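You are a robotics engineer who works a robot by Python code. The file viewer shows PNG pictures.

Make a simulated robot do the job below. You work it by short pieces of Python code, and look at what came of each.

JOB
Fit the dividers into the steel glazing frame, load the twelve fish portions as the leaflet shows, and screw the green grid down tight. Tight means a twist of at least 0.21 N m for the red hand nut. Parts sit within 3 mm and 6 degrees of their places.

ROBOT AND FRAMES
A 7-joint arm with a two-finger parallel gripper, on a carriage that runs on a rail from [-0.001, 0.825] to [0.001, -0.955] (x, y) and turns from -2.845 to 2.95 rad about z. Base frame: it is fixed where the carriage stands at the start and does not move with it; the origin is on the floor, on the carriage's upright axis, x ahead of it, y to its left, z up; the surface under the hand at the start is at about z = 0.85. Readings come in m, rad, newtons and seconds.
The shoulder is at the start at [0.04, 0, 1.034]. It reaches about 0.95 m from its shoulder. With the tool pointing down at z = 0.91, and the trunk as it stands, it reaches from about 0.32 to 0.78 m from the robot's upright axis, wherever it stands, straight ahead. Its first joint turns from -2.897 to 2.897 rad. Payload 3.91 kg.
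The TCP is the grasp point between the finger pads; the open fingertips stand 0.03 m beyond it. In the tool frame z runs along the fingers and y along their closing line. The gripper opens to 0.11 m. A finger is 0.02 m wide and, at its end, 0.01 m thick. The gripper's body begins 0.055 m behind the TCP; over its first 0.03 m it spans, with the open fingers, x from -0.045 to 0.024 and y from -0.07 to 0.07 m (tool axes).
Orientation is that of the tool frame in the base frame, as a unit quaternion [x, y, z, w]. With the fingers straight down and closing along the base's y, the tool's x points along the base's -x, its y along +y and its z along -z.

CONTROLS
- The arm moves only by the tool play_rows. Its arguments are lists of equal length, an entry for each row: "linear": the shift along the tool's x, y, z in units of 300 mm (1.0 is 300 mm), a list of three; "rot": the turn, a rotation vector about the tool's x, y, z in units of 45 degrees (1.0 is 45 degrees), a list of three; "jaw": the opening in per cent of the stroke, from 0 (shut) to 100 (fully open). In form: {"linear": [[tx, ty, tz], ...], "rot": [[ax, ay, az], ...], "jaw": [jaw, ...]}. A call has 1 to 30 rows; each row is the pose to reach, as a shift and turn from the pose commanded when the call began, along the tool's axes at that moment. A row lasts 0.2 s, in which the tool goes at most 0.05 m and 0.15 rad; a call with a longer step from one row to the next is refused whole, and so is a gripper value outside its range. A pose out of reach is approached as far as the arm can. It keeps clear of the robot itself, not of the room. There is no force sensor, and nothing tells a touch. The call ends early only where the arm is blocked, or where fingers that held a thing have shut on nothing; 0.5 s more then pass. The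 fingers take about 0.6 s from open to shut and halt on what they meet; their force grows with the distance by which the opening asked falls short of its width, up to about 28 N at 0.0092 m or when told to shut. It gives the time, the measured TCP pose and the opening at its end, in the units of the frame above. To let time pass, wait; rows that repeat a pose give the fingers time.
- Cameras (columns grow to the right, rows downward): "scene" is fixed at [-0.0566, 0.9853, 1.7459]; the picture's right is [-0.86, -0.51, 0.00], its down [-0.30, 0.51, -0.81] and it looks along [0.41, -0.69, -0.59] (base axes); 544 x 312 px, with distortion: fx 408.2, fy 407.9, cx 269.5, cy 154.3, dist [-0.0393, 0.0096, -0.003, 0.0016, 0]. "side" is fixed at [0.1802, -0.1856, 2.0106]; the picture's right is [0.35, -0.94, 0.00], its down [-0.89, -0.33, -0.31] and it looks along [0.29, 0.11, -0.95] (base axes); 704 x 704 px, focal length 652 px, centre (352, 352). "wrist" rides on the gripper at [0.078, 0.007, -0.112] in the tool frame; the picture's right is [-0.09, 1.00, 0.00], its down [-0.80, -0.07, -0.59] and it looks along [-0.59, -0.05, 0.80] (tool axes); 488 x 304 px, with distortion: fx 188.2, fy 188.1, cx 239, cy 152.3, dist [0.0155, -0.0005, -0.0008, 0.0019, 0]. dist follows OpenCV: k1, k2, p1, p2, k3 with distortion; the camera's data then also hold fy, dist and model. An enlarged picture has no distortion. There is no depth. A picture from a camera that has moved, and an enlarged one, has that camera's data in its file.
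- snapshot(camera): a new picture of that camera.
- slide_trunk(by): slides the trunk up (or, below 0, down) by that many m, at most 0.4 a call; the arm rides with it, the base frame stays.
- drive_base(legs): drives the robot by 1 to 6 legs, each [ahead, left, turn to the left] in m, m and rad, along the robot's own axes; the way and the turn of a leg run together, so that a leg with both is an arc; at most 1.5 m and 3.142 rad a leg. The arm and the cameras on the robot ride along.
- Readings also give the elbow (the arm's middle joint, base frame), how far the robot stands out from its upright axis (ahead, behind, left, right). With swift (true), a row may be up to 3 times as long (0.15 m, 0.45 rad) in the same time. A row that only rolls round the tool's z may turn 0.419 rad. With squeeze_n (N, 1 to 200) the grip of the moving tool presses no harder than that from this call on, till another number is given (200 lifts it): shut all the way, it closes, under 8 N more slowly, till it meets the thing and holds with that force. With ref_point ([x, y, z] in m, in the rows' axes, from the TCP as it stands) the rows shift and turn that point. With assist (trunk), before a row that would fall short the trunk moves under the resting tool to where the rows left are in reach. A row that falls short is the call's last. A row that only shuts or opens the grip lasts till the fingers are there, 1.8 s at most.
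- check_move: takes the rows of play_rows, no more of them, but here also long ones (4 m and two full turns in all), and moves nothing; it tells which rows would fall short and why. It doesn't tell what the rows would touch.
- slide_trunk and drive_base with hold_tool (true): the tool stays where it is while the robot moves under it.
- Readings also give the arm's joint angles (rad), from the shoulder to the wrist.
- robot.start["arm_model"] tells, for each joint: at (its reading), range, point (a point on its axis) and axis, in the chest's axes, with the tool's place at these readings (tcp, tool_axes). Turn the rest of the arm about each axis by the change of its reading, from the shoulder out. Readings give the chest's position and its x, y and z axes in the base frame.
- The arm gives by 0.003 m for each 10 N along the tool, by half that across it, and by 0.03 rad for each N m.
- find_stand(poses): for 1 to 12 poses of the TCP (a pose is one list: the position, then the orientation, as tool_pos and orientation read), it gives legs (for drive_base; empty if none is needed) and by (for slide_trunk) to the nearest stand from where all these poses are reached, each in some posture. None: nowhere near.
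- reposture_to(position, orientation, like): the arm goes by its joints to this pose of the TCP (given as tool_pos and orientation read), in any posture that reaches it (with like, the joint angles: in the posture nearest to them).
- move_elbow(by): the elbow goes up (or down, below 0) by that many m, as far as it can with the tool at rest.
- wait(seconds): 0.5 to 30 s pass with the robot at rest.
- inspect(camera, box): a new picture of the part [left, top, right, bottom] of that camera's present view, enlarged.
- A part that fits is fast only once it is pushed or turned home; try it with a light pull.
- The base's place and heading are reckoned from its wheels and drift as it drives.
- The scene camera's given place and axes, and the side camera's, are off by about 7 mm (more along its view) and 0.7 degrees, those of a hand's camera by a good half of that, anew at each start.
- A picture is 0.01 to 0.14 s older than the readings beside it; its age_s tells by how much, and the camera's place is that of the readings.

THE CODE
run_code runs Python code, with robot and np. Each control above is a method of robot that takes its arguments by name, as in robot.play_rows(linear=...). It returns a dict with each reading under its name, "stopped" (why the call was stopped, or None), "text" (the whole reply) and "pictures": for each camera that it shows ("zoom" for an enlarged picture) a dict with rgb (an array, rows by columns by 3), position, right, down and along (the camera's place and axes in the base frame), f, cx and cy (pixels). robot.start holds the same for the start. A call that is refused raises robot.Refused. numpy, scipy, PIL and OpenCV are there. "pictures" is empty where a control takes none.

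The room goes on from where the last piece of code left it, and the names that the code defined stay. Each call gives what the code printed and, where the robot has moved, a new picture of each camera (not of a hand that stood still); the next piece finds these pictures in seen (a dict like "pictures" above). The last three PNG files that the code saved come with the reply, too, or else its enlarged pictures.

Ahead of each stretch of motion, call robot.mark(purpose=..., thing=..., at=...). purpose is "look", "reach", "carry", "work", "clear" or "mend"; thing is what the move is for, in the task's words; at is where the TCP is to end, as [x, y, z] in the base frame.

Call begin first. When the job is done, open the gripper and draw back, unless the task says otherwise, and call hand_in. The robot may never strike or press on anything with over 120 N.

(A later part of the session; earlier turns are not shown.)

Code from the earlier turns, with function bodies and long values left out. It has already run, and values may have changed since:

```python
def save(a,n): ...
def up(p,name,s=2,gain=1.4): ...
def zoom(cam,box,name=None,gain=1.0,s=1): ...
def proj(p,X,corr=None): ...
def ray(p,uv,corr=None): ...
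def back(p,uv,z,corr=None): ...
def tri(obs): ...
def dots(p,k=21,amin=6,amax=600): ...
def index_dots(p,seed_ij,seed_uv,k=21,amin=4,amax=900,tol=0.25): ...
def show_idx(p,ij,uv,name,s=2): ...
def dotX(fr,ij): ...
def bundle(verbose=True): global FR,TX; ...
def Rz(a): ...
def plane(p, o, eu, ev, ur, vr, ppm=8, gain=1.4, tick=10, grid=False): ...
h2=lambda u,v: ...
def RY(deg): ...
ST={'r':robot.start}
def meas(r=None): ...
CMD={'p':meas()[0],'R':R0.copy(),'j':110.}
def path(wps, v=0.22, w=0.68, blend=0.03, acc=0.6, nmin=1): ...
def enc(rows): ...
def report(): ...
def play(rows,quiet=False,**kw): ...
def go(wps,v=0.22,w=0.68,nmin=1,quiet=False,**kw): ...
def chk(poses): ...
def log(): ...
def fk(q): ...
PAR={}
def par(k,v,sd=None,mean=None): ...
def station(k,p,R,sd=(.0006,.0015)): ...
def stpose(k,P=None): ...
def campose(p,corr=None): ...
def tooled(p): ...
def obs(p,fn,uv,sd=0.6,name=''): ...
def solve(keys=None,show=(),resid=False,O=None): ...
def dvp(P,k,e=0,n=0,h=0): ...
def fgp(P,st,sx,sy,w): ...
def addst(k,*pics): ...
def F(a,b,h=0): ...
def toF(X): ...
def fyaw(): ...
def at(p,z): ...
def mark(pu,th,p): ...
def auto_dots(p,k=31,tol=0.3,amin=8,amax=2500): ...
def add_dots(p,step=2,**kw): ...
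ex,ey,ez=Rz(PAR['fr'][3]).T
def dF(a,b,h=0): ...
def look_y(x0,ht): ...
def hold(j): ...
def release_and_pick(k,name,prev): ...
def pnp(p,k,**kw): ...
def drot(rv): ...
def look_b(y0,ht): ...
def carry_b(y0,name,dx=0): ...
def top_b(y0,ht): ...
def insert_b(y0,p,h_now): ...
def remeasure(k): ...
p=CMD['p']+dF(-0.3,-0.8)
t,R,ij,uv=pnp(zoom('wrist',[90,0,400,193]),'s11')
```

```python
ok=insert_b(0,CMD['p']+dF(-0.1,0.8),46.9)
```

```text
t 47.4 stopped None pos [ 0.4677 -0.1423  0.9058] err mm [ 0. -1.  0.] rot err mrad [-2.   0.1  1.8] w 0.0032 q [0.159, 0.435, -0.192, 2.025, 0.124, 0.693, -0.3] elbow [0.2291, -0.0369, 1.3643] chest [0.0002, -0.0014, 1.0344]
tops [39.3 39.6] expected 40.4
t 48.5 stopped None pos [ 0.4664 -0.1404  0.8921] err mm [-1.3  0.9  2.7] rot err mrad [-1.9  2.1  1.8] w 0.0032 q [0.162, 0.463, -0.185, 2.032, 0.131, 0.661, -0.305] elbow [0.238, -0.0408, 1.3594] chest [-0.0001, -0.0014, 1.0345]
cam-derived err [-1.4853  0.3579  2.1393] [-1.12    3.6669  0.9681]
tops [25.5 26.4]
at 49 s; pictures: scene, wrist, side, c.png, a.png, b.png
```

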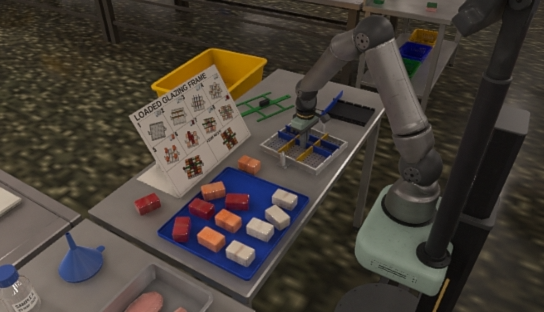

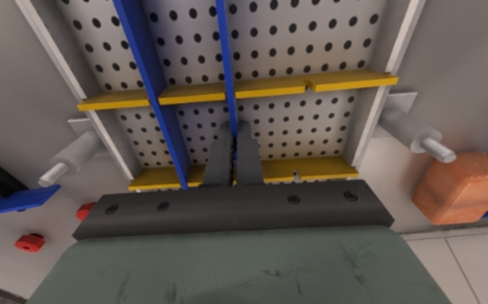

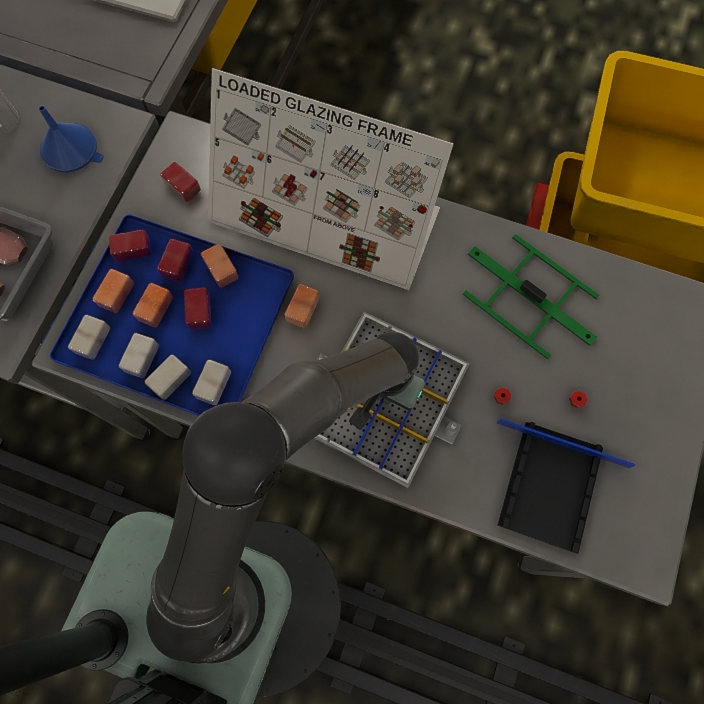

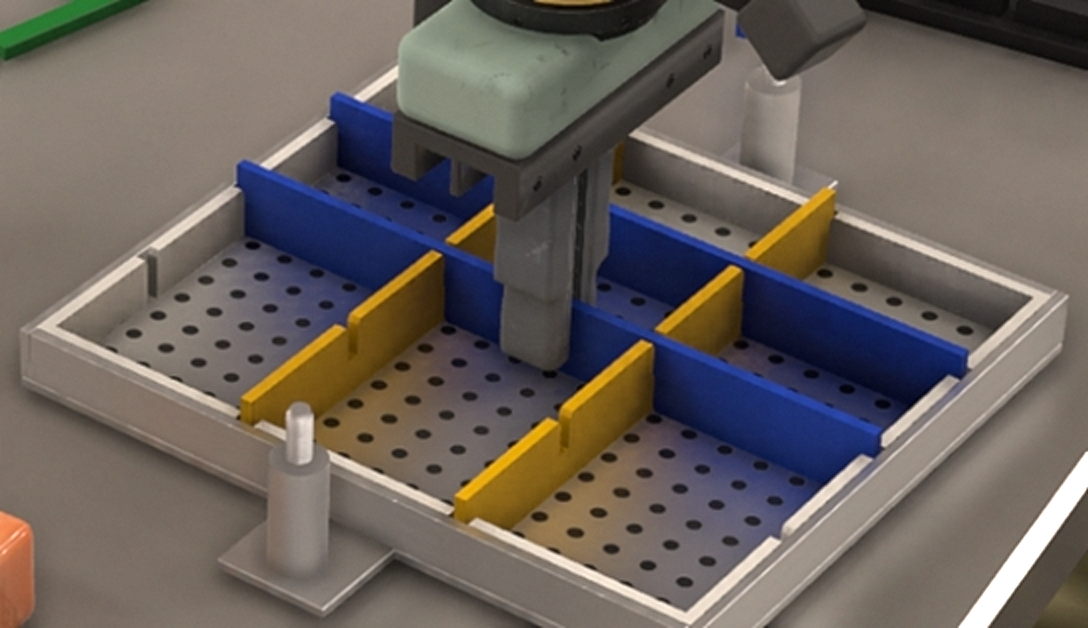

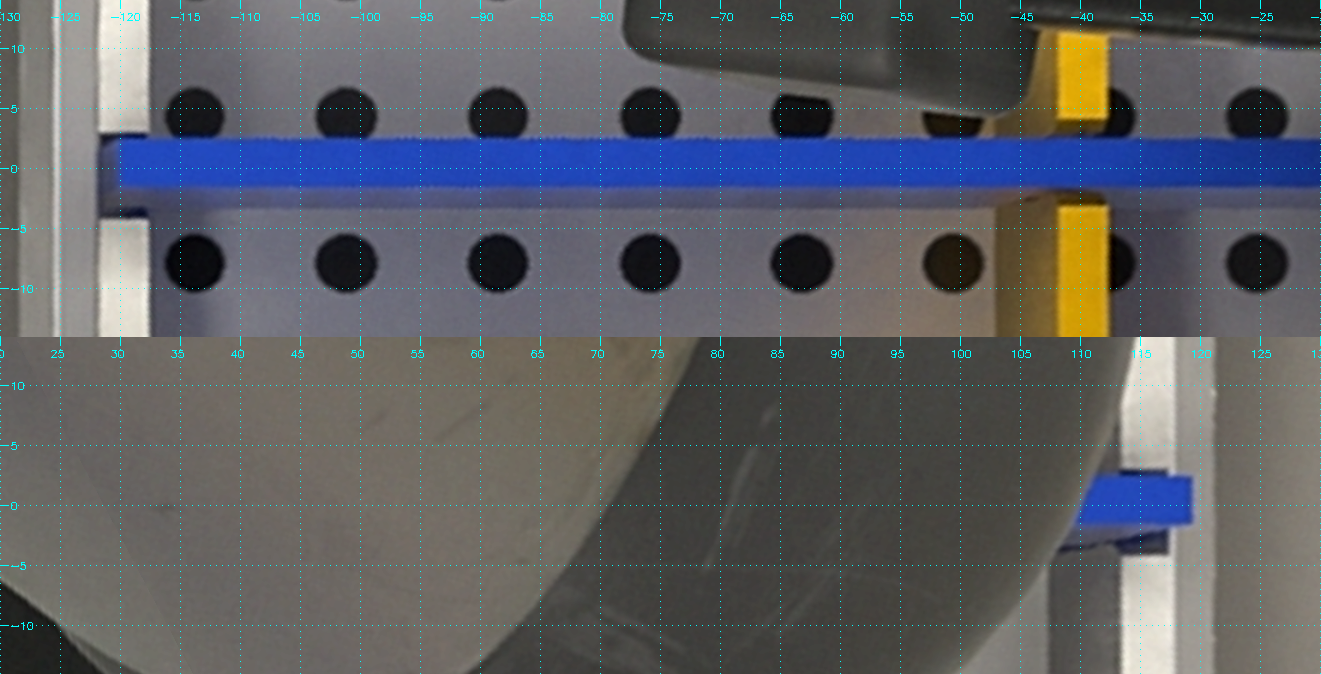

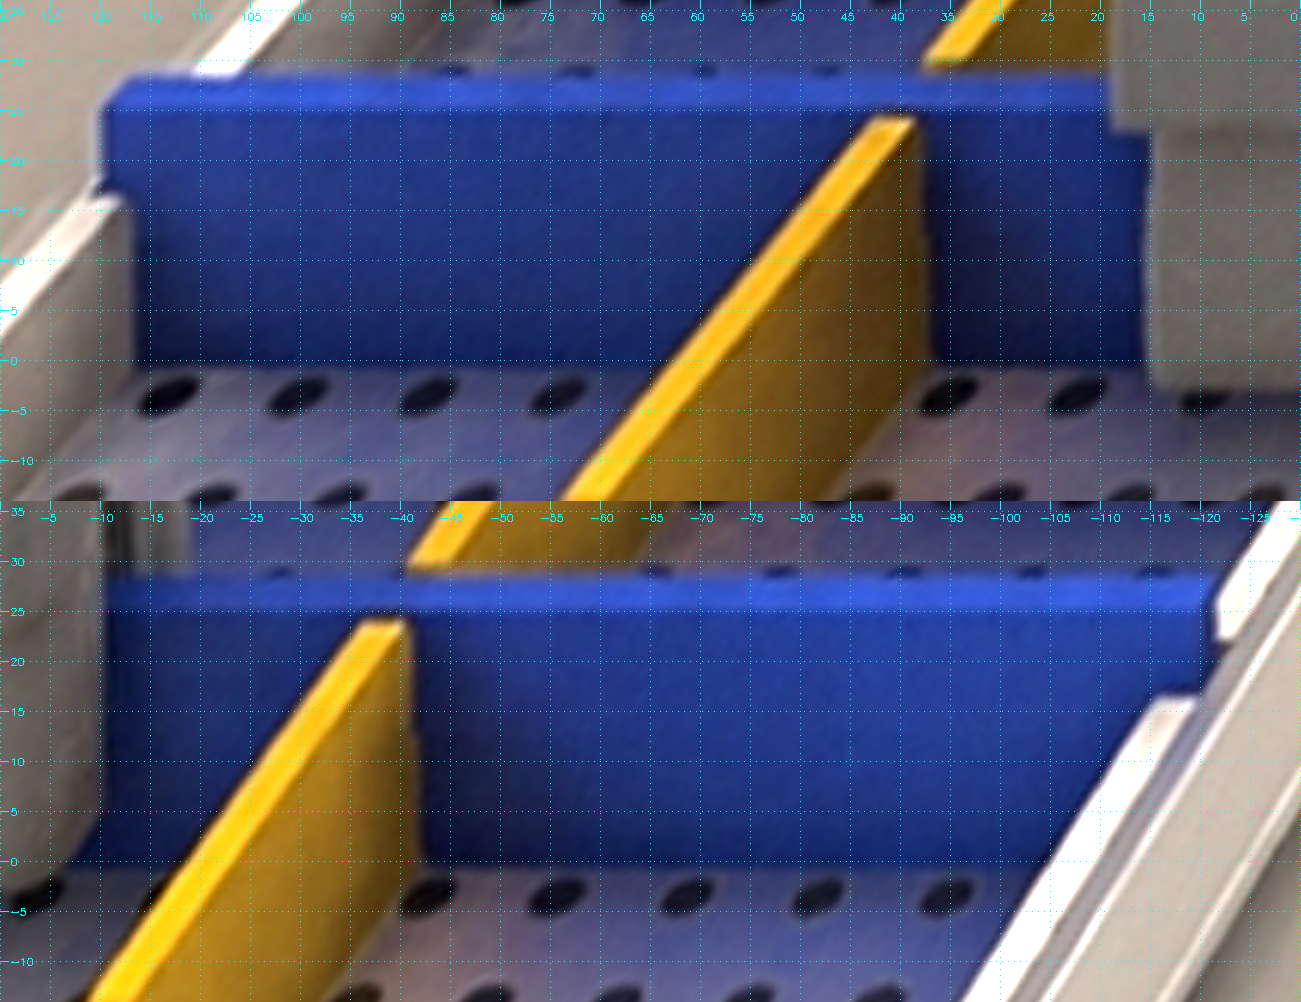

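```python
PAR['b3n']=remeasure('b3'); print(PAR['b3n'])
assert np.abs(PAR['b3n']-PAR['b3'])[:2].max()<0.003
E1,E2,E4=release_and_pick('b3n','third blue divider','second blue divider')
assert 0.0025<ST['r']['gripper_width']<0.0045
carry_b(51.0,'third blue divider',-0.2)
t,R,ij,uv=pnp(zoom('wrist',[90,0,400,193]),'s12')
look_b(51,toF(t)[2]-9.8)
```

```text
b3 [np.float64(1.4), np.float64(1.2000000000000002)] 0.29999999999999716
[ 0.4971 -0.4627  1.5904]
t 54.0 stopped None pos [ 0.4984 -0.4618  0.8951] err mm [1.3 0.9 0.1] rot err mrad [-5.7 -0.1 -1.3] w 0.0032 q [0.532, 0.937, -0.476, 1.203, 0.426, 1.094, 0.52] elbow [0.3125, -0.1801, 1.2314] chest [0.0001, -0.0014, 1.0344]
cam-derived err [ 0.39    1.7627 -2.0675] [-1.6723  0.3131 -1.4971]
t 58.1 stopped None pos [ 0.4723 -0.0892  0.9227] err mm [-2.1  1.5 -0.3] rot err mrad [ 0.   0.  -0.2] w 0.0032 q [0.051, 0.386, -0.182, 2.037, 0.101, 0.73, -0.168] elbow [0.2166, -0.0158, 1.3714] chest [0.0001, -0.0014, 1.0341]
cam-derived err [-1.8758  0.2797  0.4698] [-0.0525  1.7166  0.4485]
pnp 28 res 0.08 TCP in frame [-0.7931 51.7802 66.4326] minus cmd [-0.4888  0.8494  0.4166] rot vs cmd [-3.8024  4.7273  0.1766]
at 58 s; pictures: scene, wrist, side, c.png, a.png, b.png
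```

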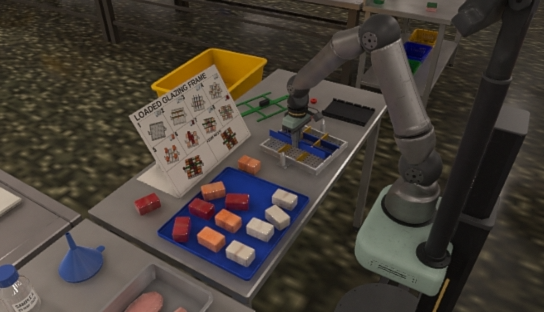

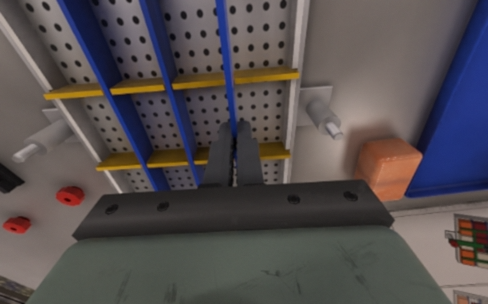

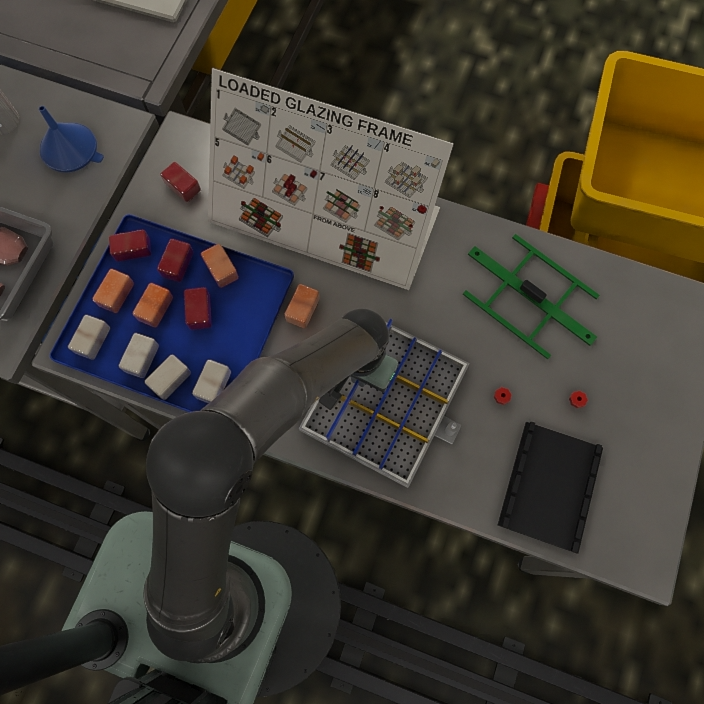

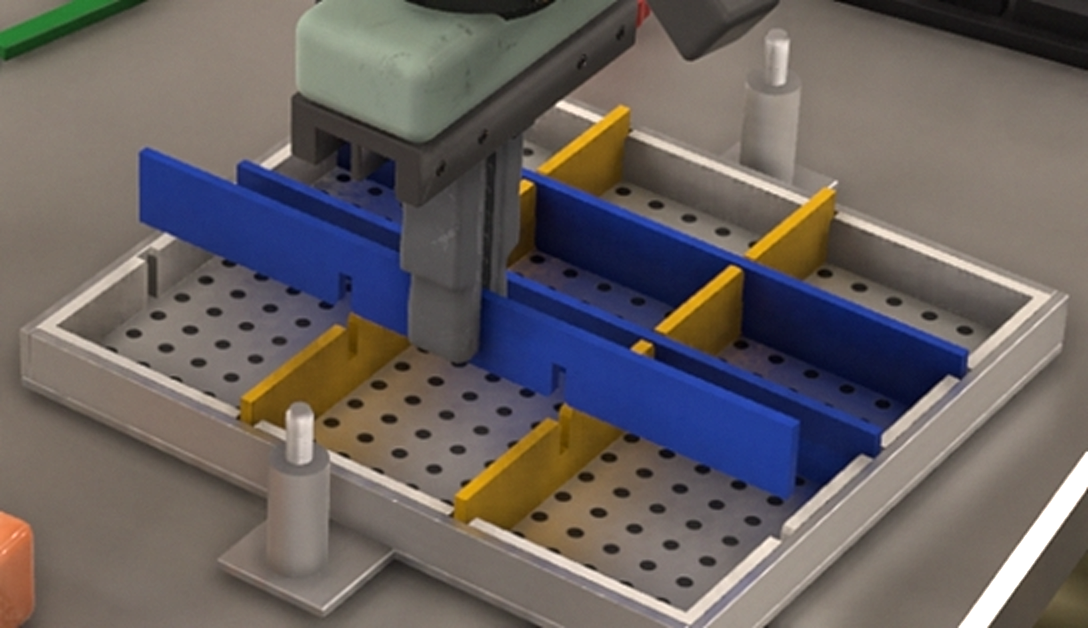

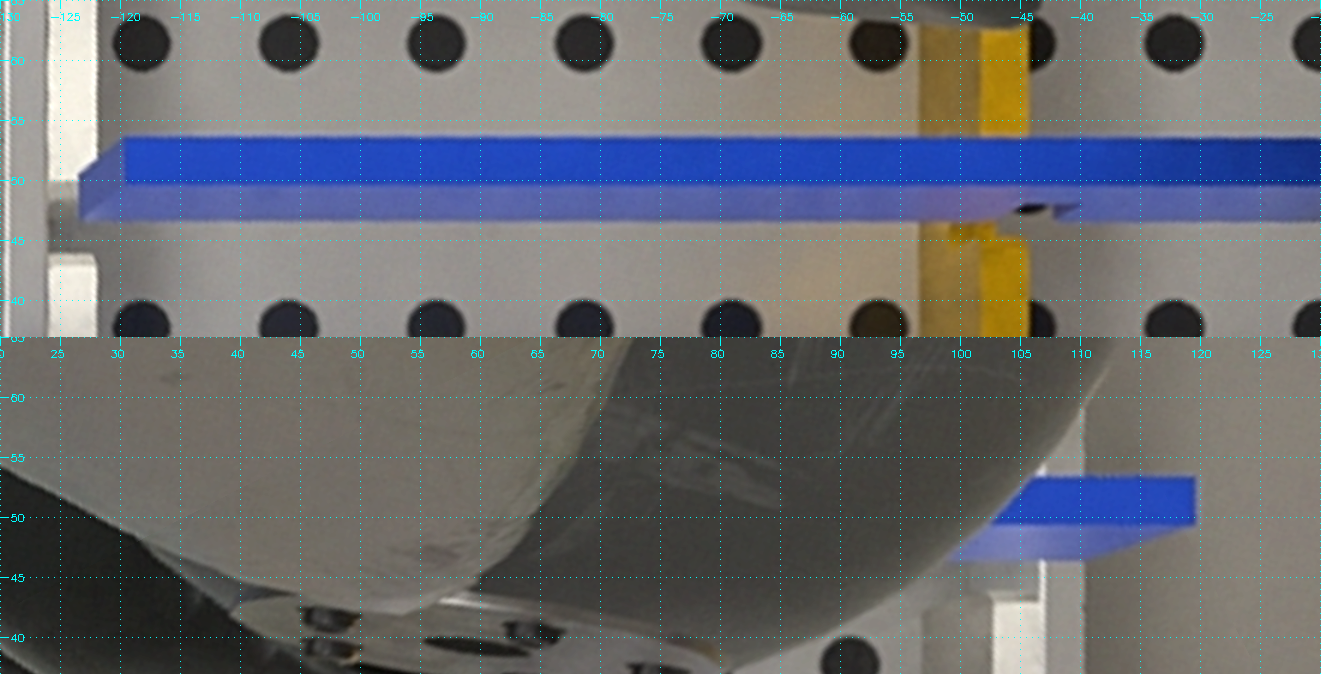

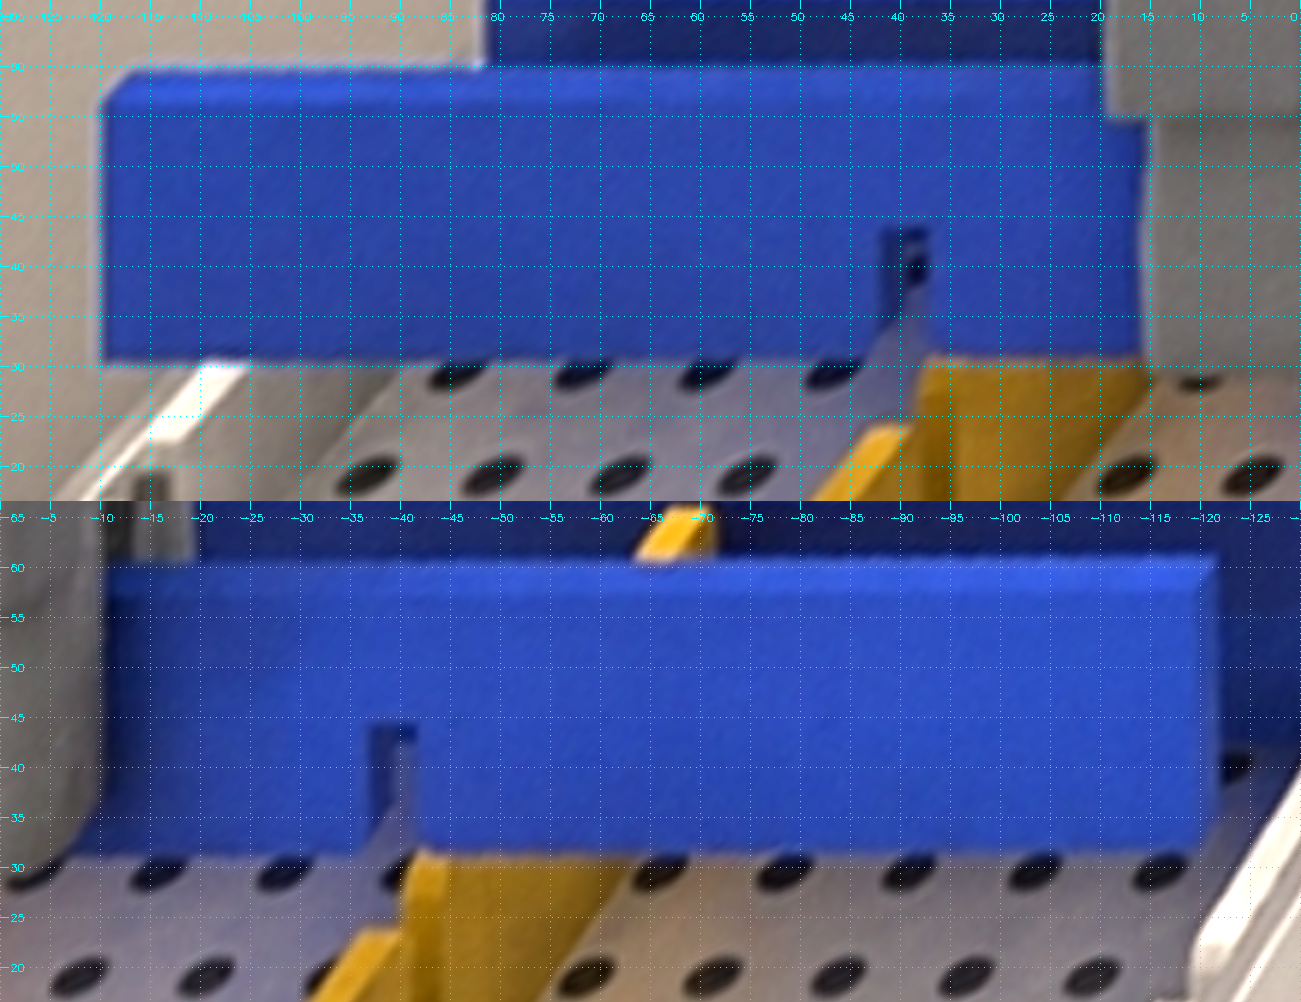

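```python
p=CMD['p']+dF(0,0.3); Rn=drot([0,-3.5,0])
play([(at(p,z),Rn,0) for z in (0.9215,0.918,0.914,0.9118)])
e=log()
t,R,ij,uv=pnp(zoom('wrist',[90,0,400,193]),'s13')
look_b(51,toF(t)[2]-9.2)
```

```text
t 59.2 stopped None pos [ 0.4745 -0.0895  0.9123] err mm [0.1 0.9 0.5] rot err mrad [ 0.6  5.5 -0.2] w 0.0032 q [0.054, 0.41, -0.178, 2.04, 0.108, 0.702, -0.171] elbow [0.2232, -0.02, 1.3685] chest [0.0001, -0.0014, 1.0341]
cam-derived err [-0.2692  1.2381  0.1751] [ 0.7977  3.7192 -0.7187]
pnp 35 res 0.09 TCP in frame [ 0.1805 52.3647 55.1068] minus cmd [0.5131 1.0075 0.2908] rot vs cmd [-1.7133  5.2672 -1.4127]
at 59 s; pictures: scene, wrist, side, c.png, a.png, b.png
```

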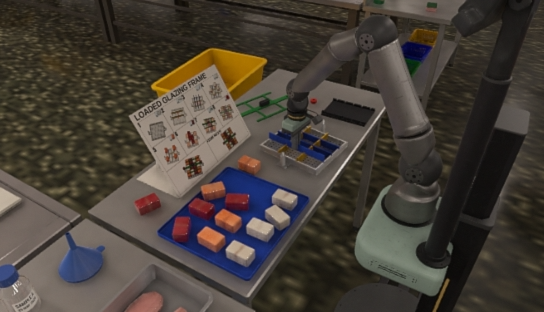

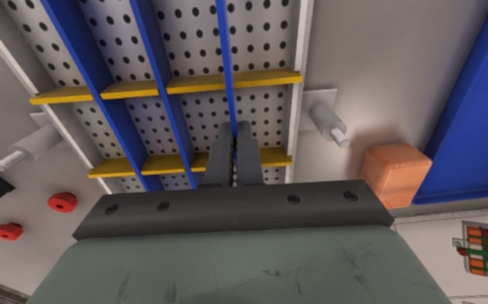

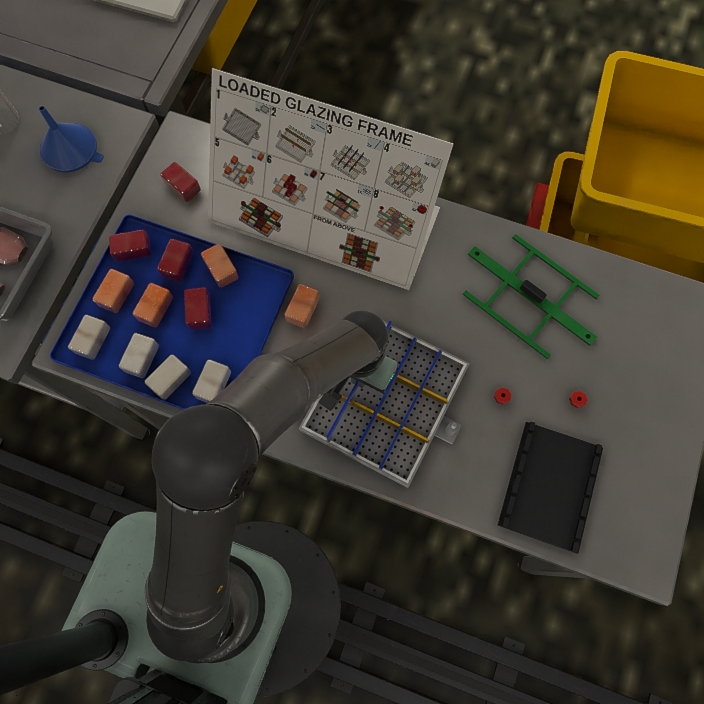

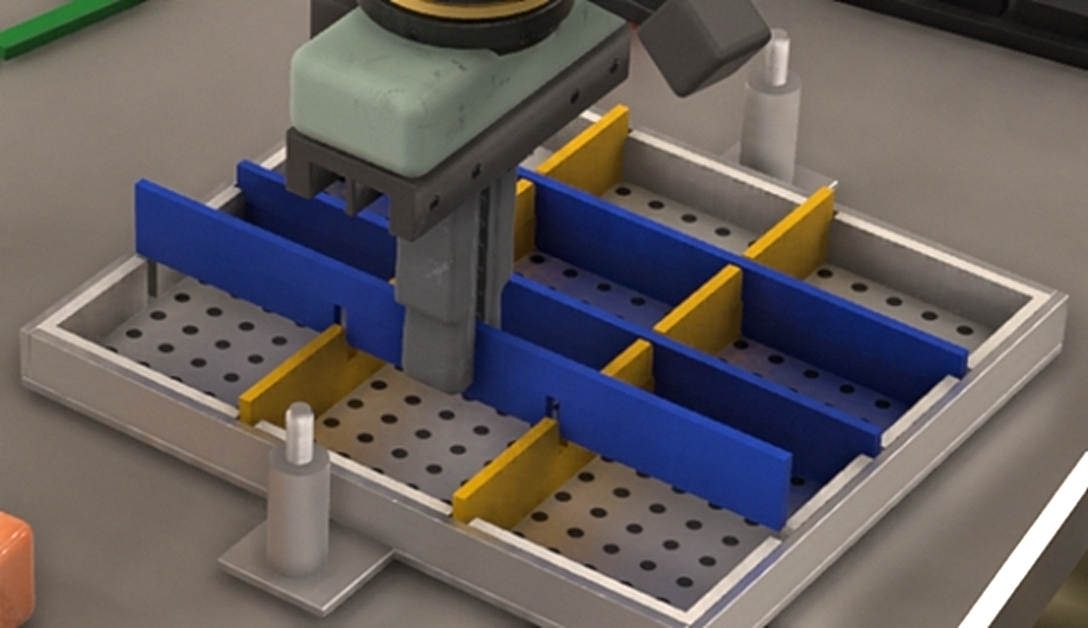

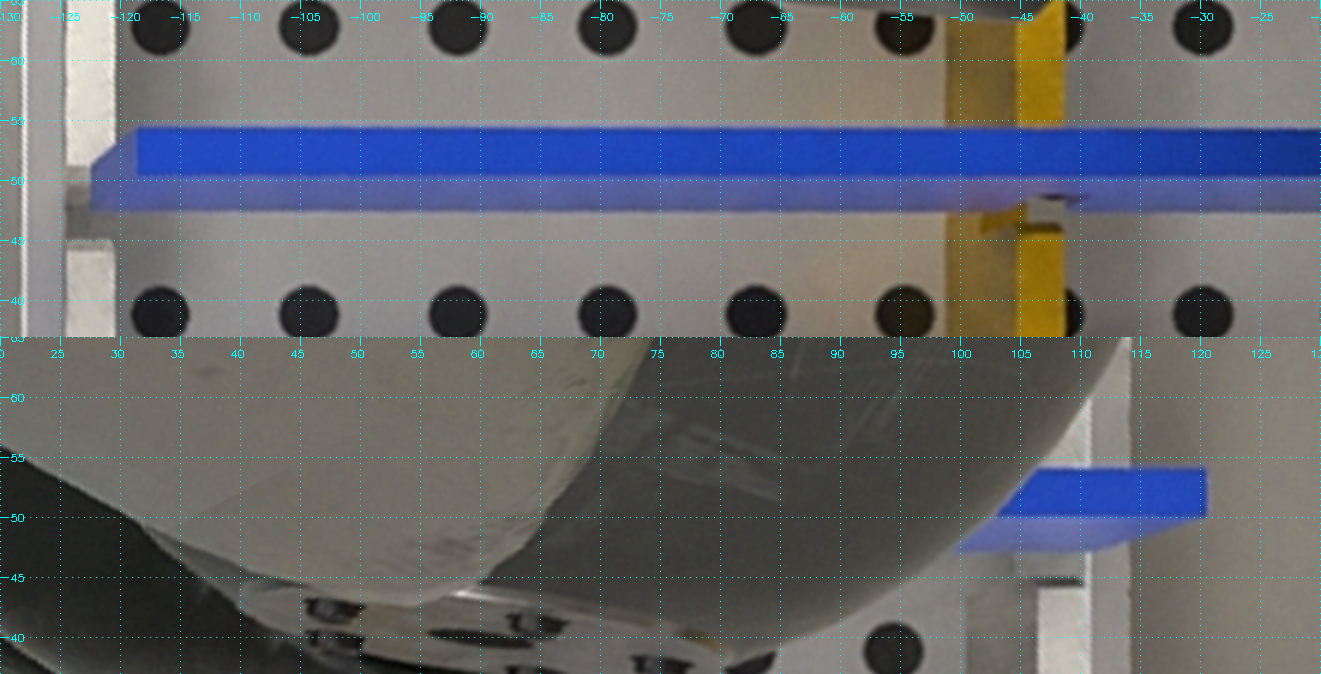

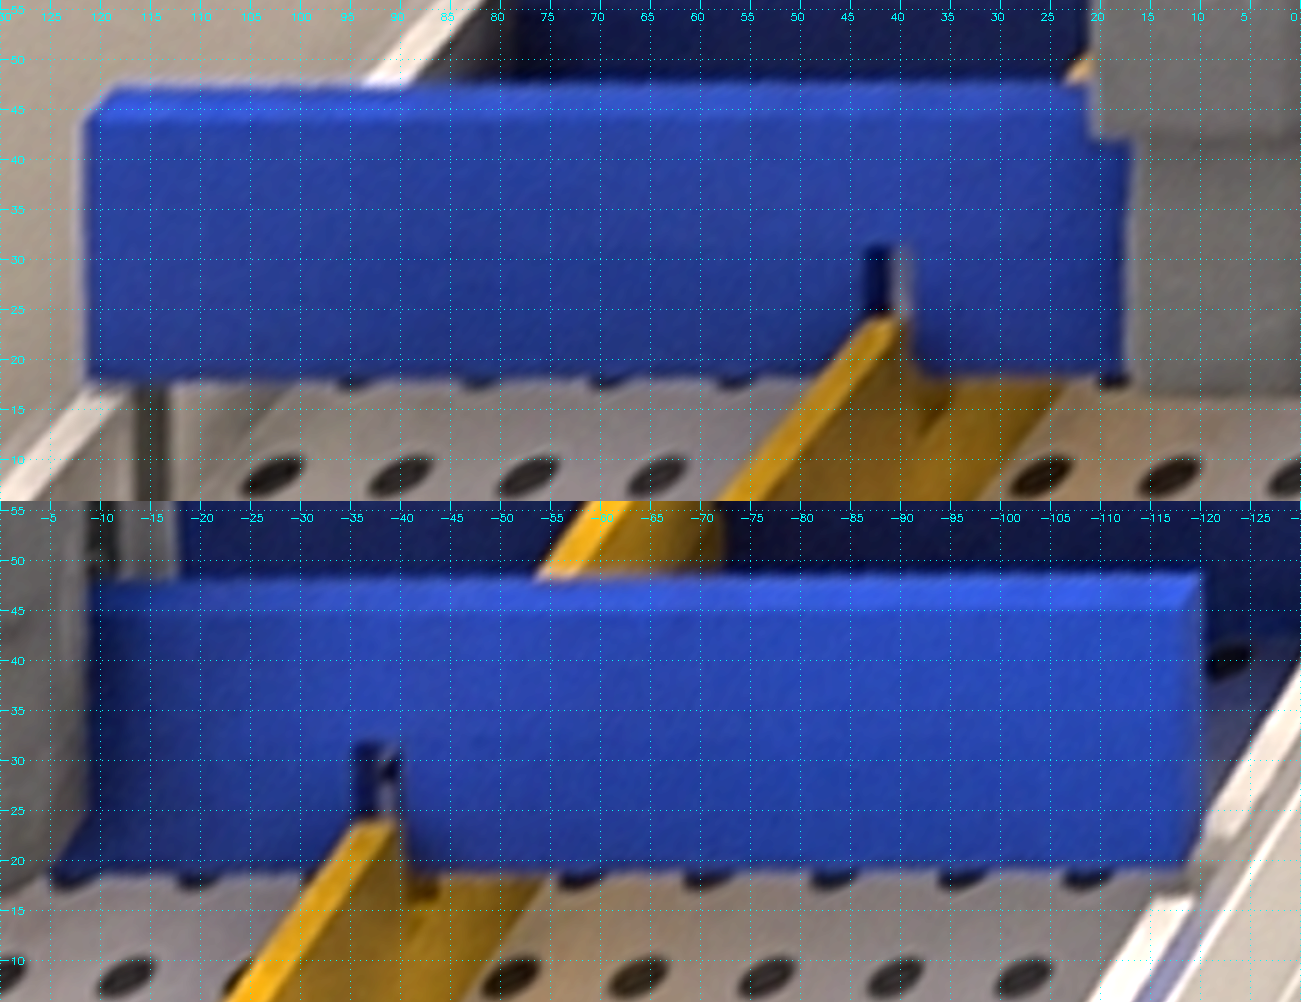

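```python
p=CMD['p']+dF(-0.8,-0.9)
play([(at(p,0.9116),CMD['R'],0)])
look_b(51,45.3)
```

```text
t 59.8 stopped None pos [ 0.4745 -0.0906  0.9121] err mm [1.  0.6 0.5] rot err mrad [ 0.4  3.5 -0.2] w 0.0032 q [0.058, 0.408, -0.178, 2.042, 0.108, 0.7, -0.175] elbow [0.223, -0.0194, 1.3666] chest [0.0001, -0.0015, 1.0341]
at 60 s; pictures: scene, wrist, side, c.png, a.png, b.png
```

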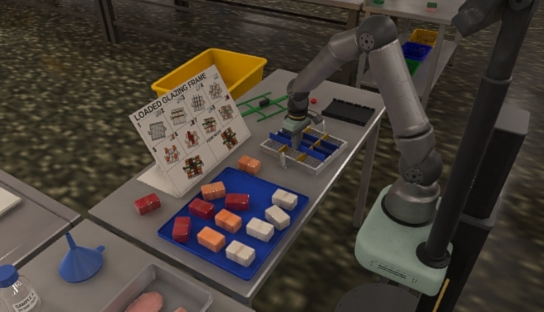

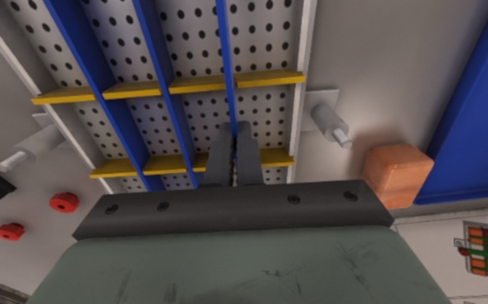

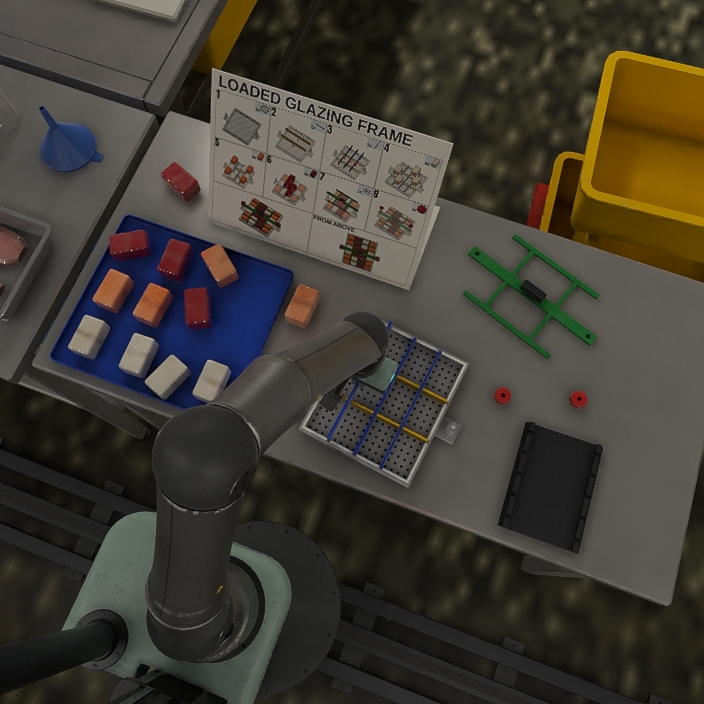

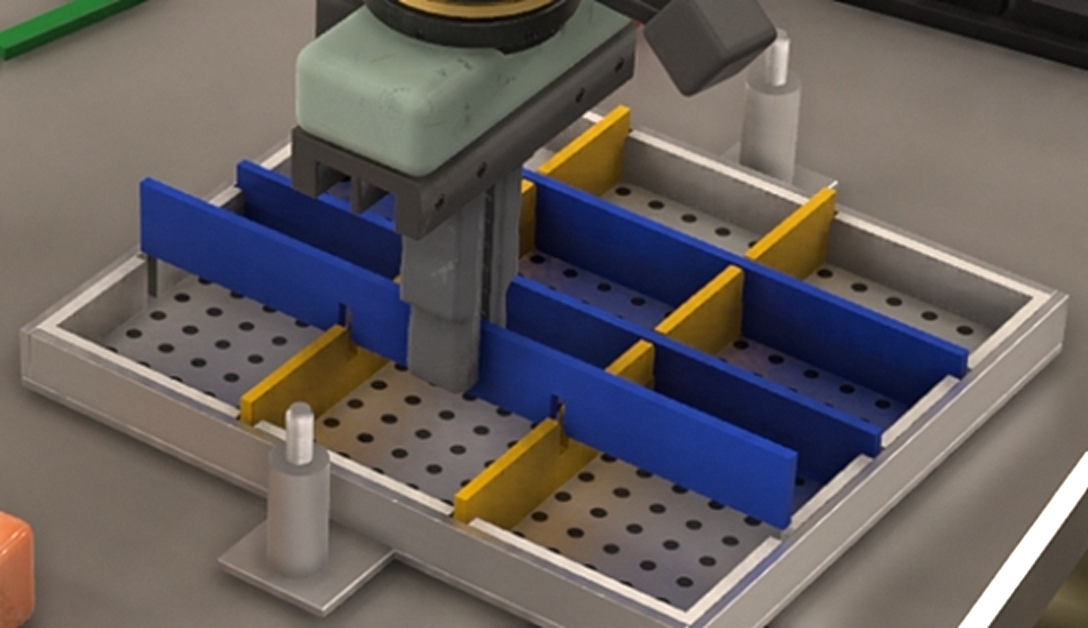

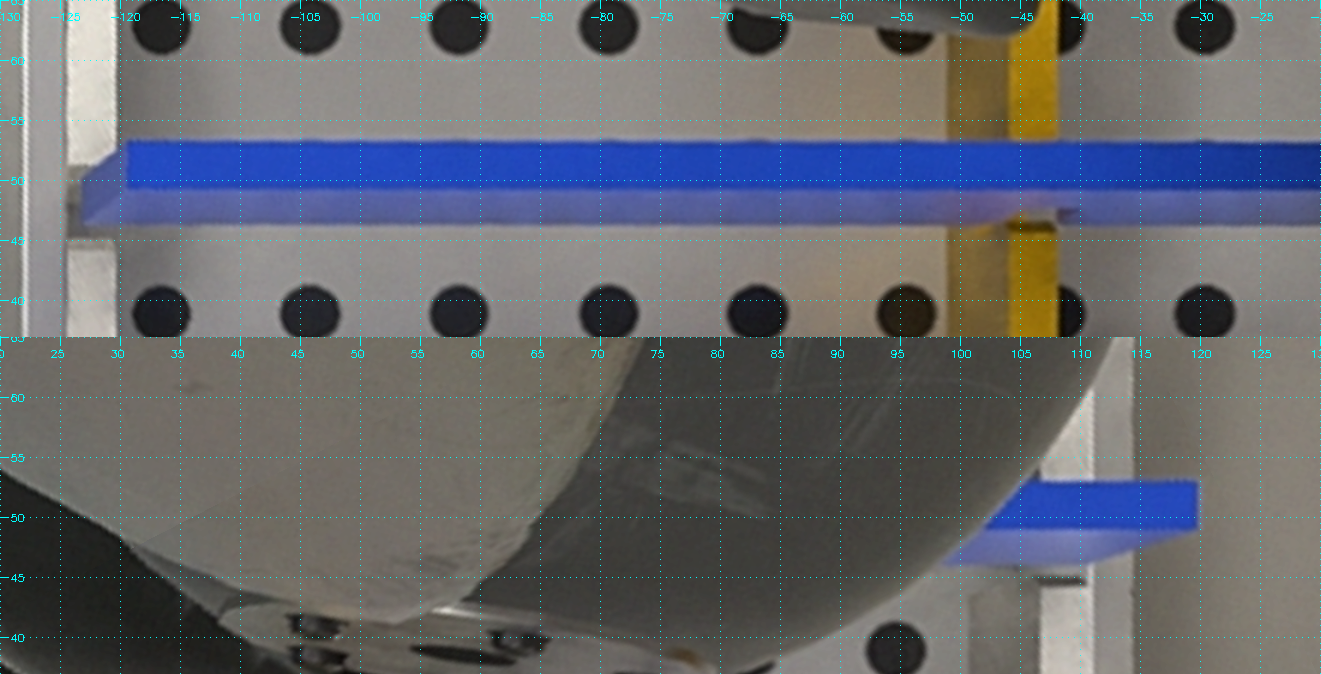

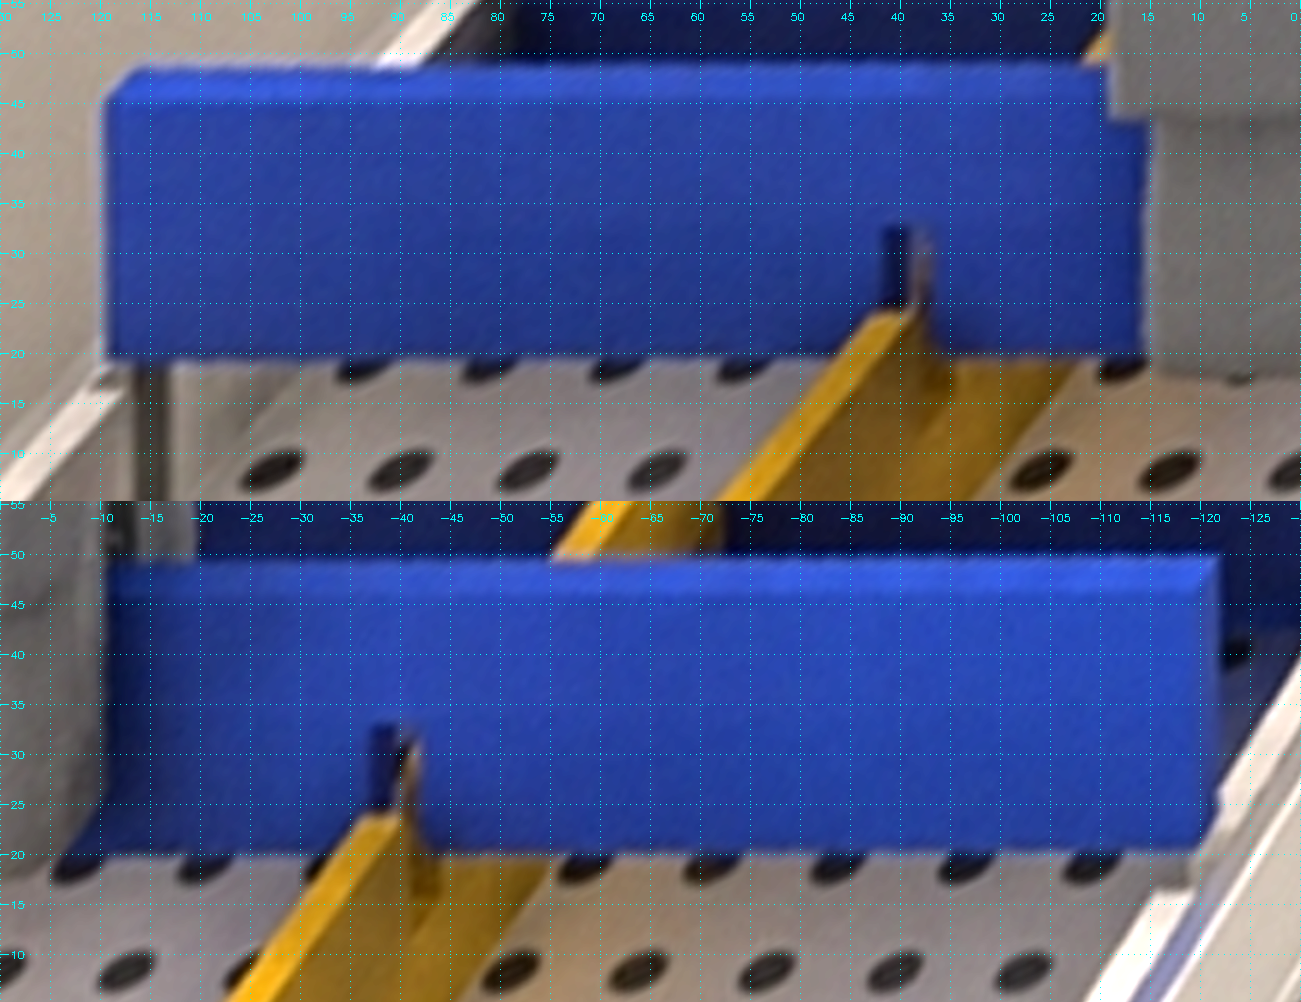

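```python
ok=insert_b(51,CMD['p']+dF(-0.1,0),46.0)
```

```text
t 60.7 stopped None pos [ 0.4741 -0.0906  0.9039] err mm [ 0.7  0.6 -1.2] rot err mrad [ 0.4  3.5 -0.2] w 0.0032 q [0.059, 0.421, -0.175, 2.047, 0.112, 0.682, -0.176] elbow [0.2285, -0.0189, 1.3688] chest [0.0002, -0.0014, 1.0341]
tops [38.6 40.3] expected 39.5
t 62.0 stopped None pos [ 0.473  -0.0901  0.8917] err mm [-0.4  1.1  2.1] rot err mrad [ 0.1 -2.5 -2.2] w 0.0032 q [0.065, 0.447, -0.168, 2.056, 0.12, 0.644, -0.185] elbow [0.2388, -0.0202, 1.3613] chest [-0.0003, -0.0013, 1.0343]
cam-derived err [-0.826   1.123   1.8726] [-0.0866  0.0331  0.6612]
tops [25.9 26.6]
at 62 s; pictures: scene, wrist, side, c.png, a.png, b.png
```

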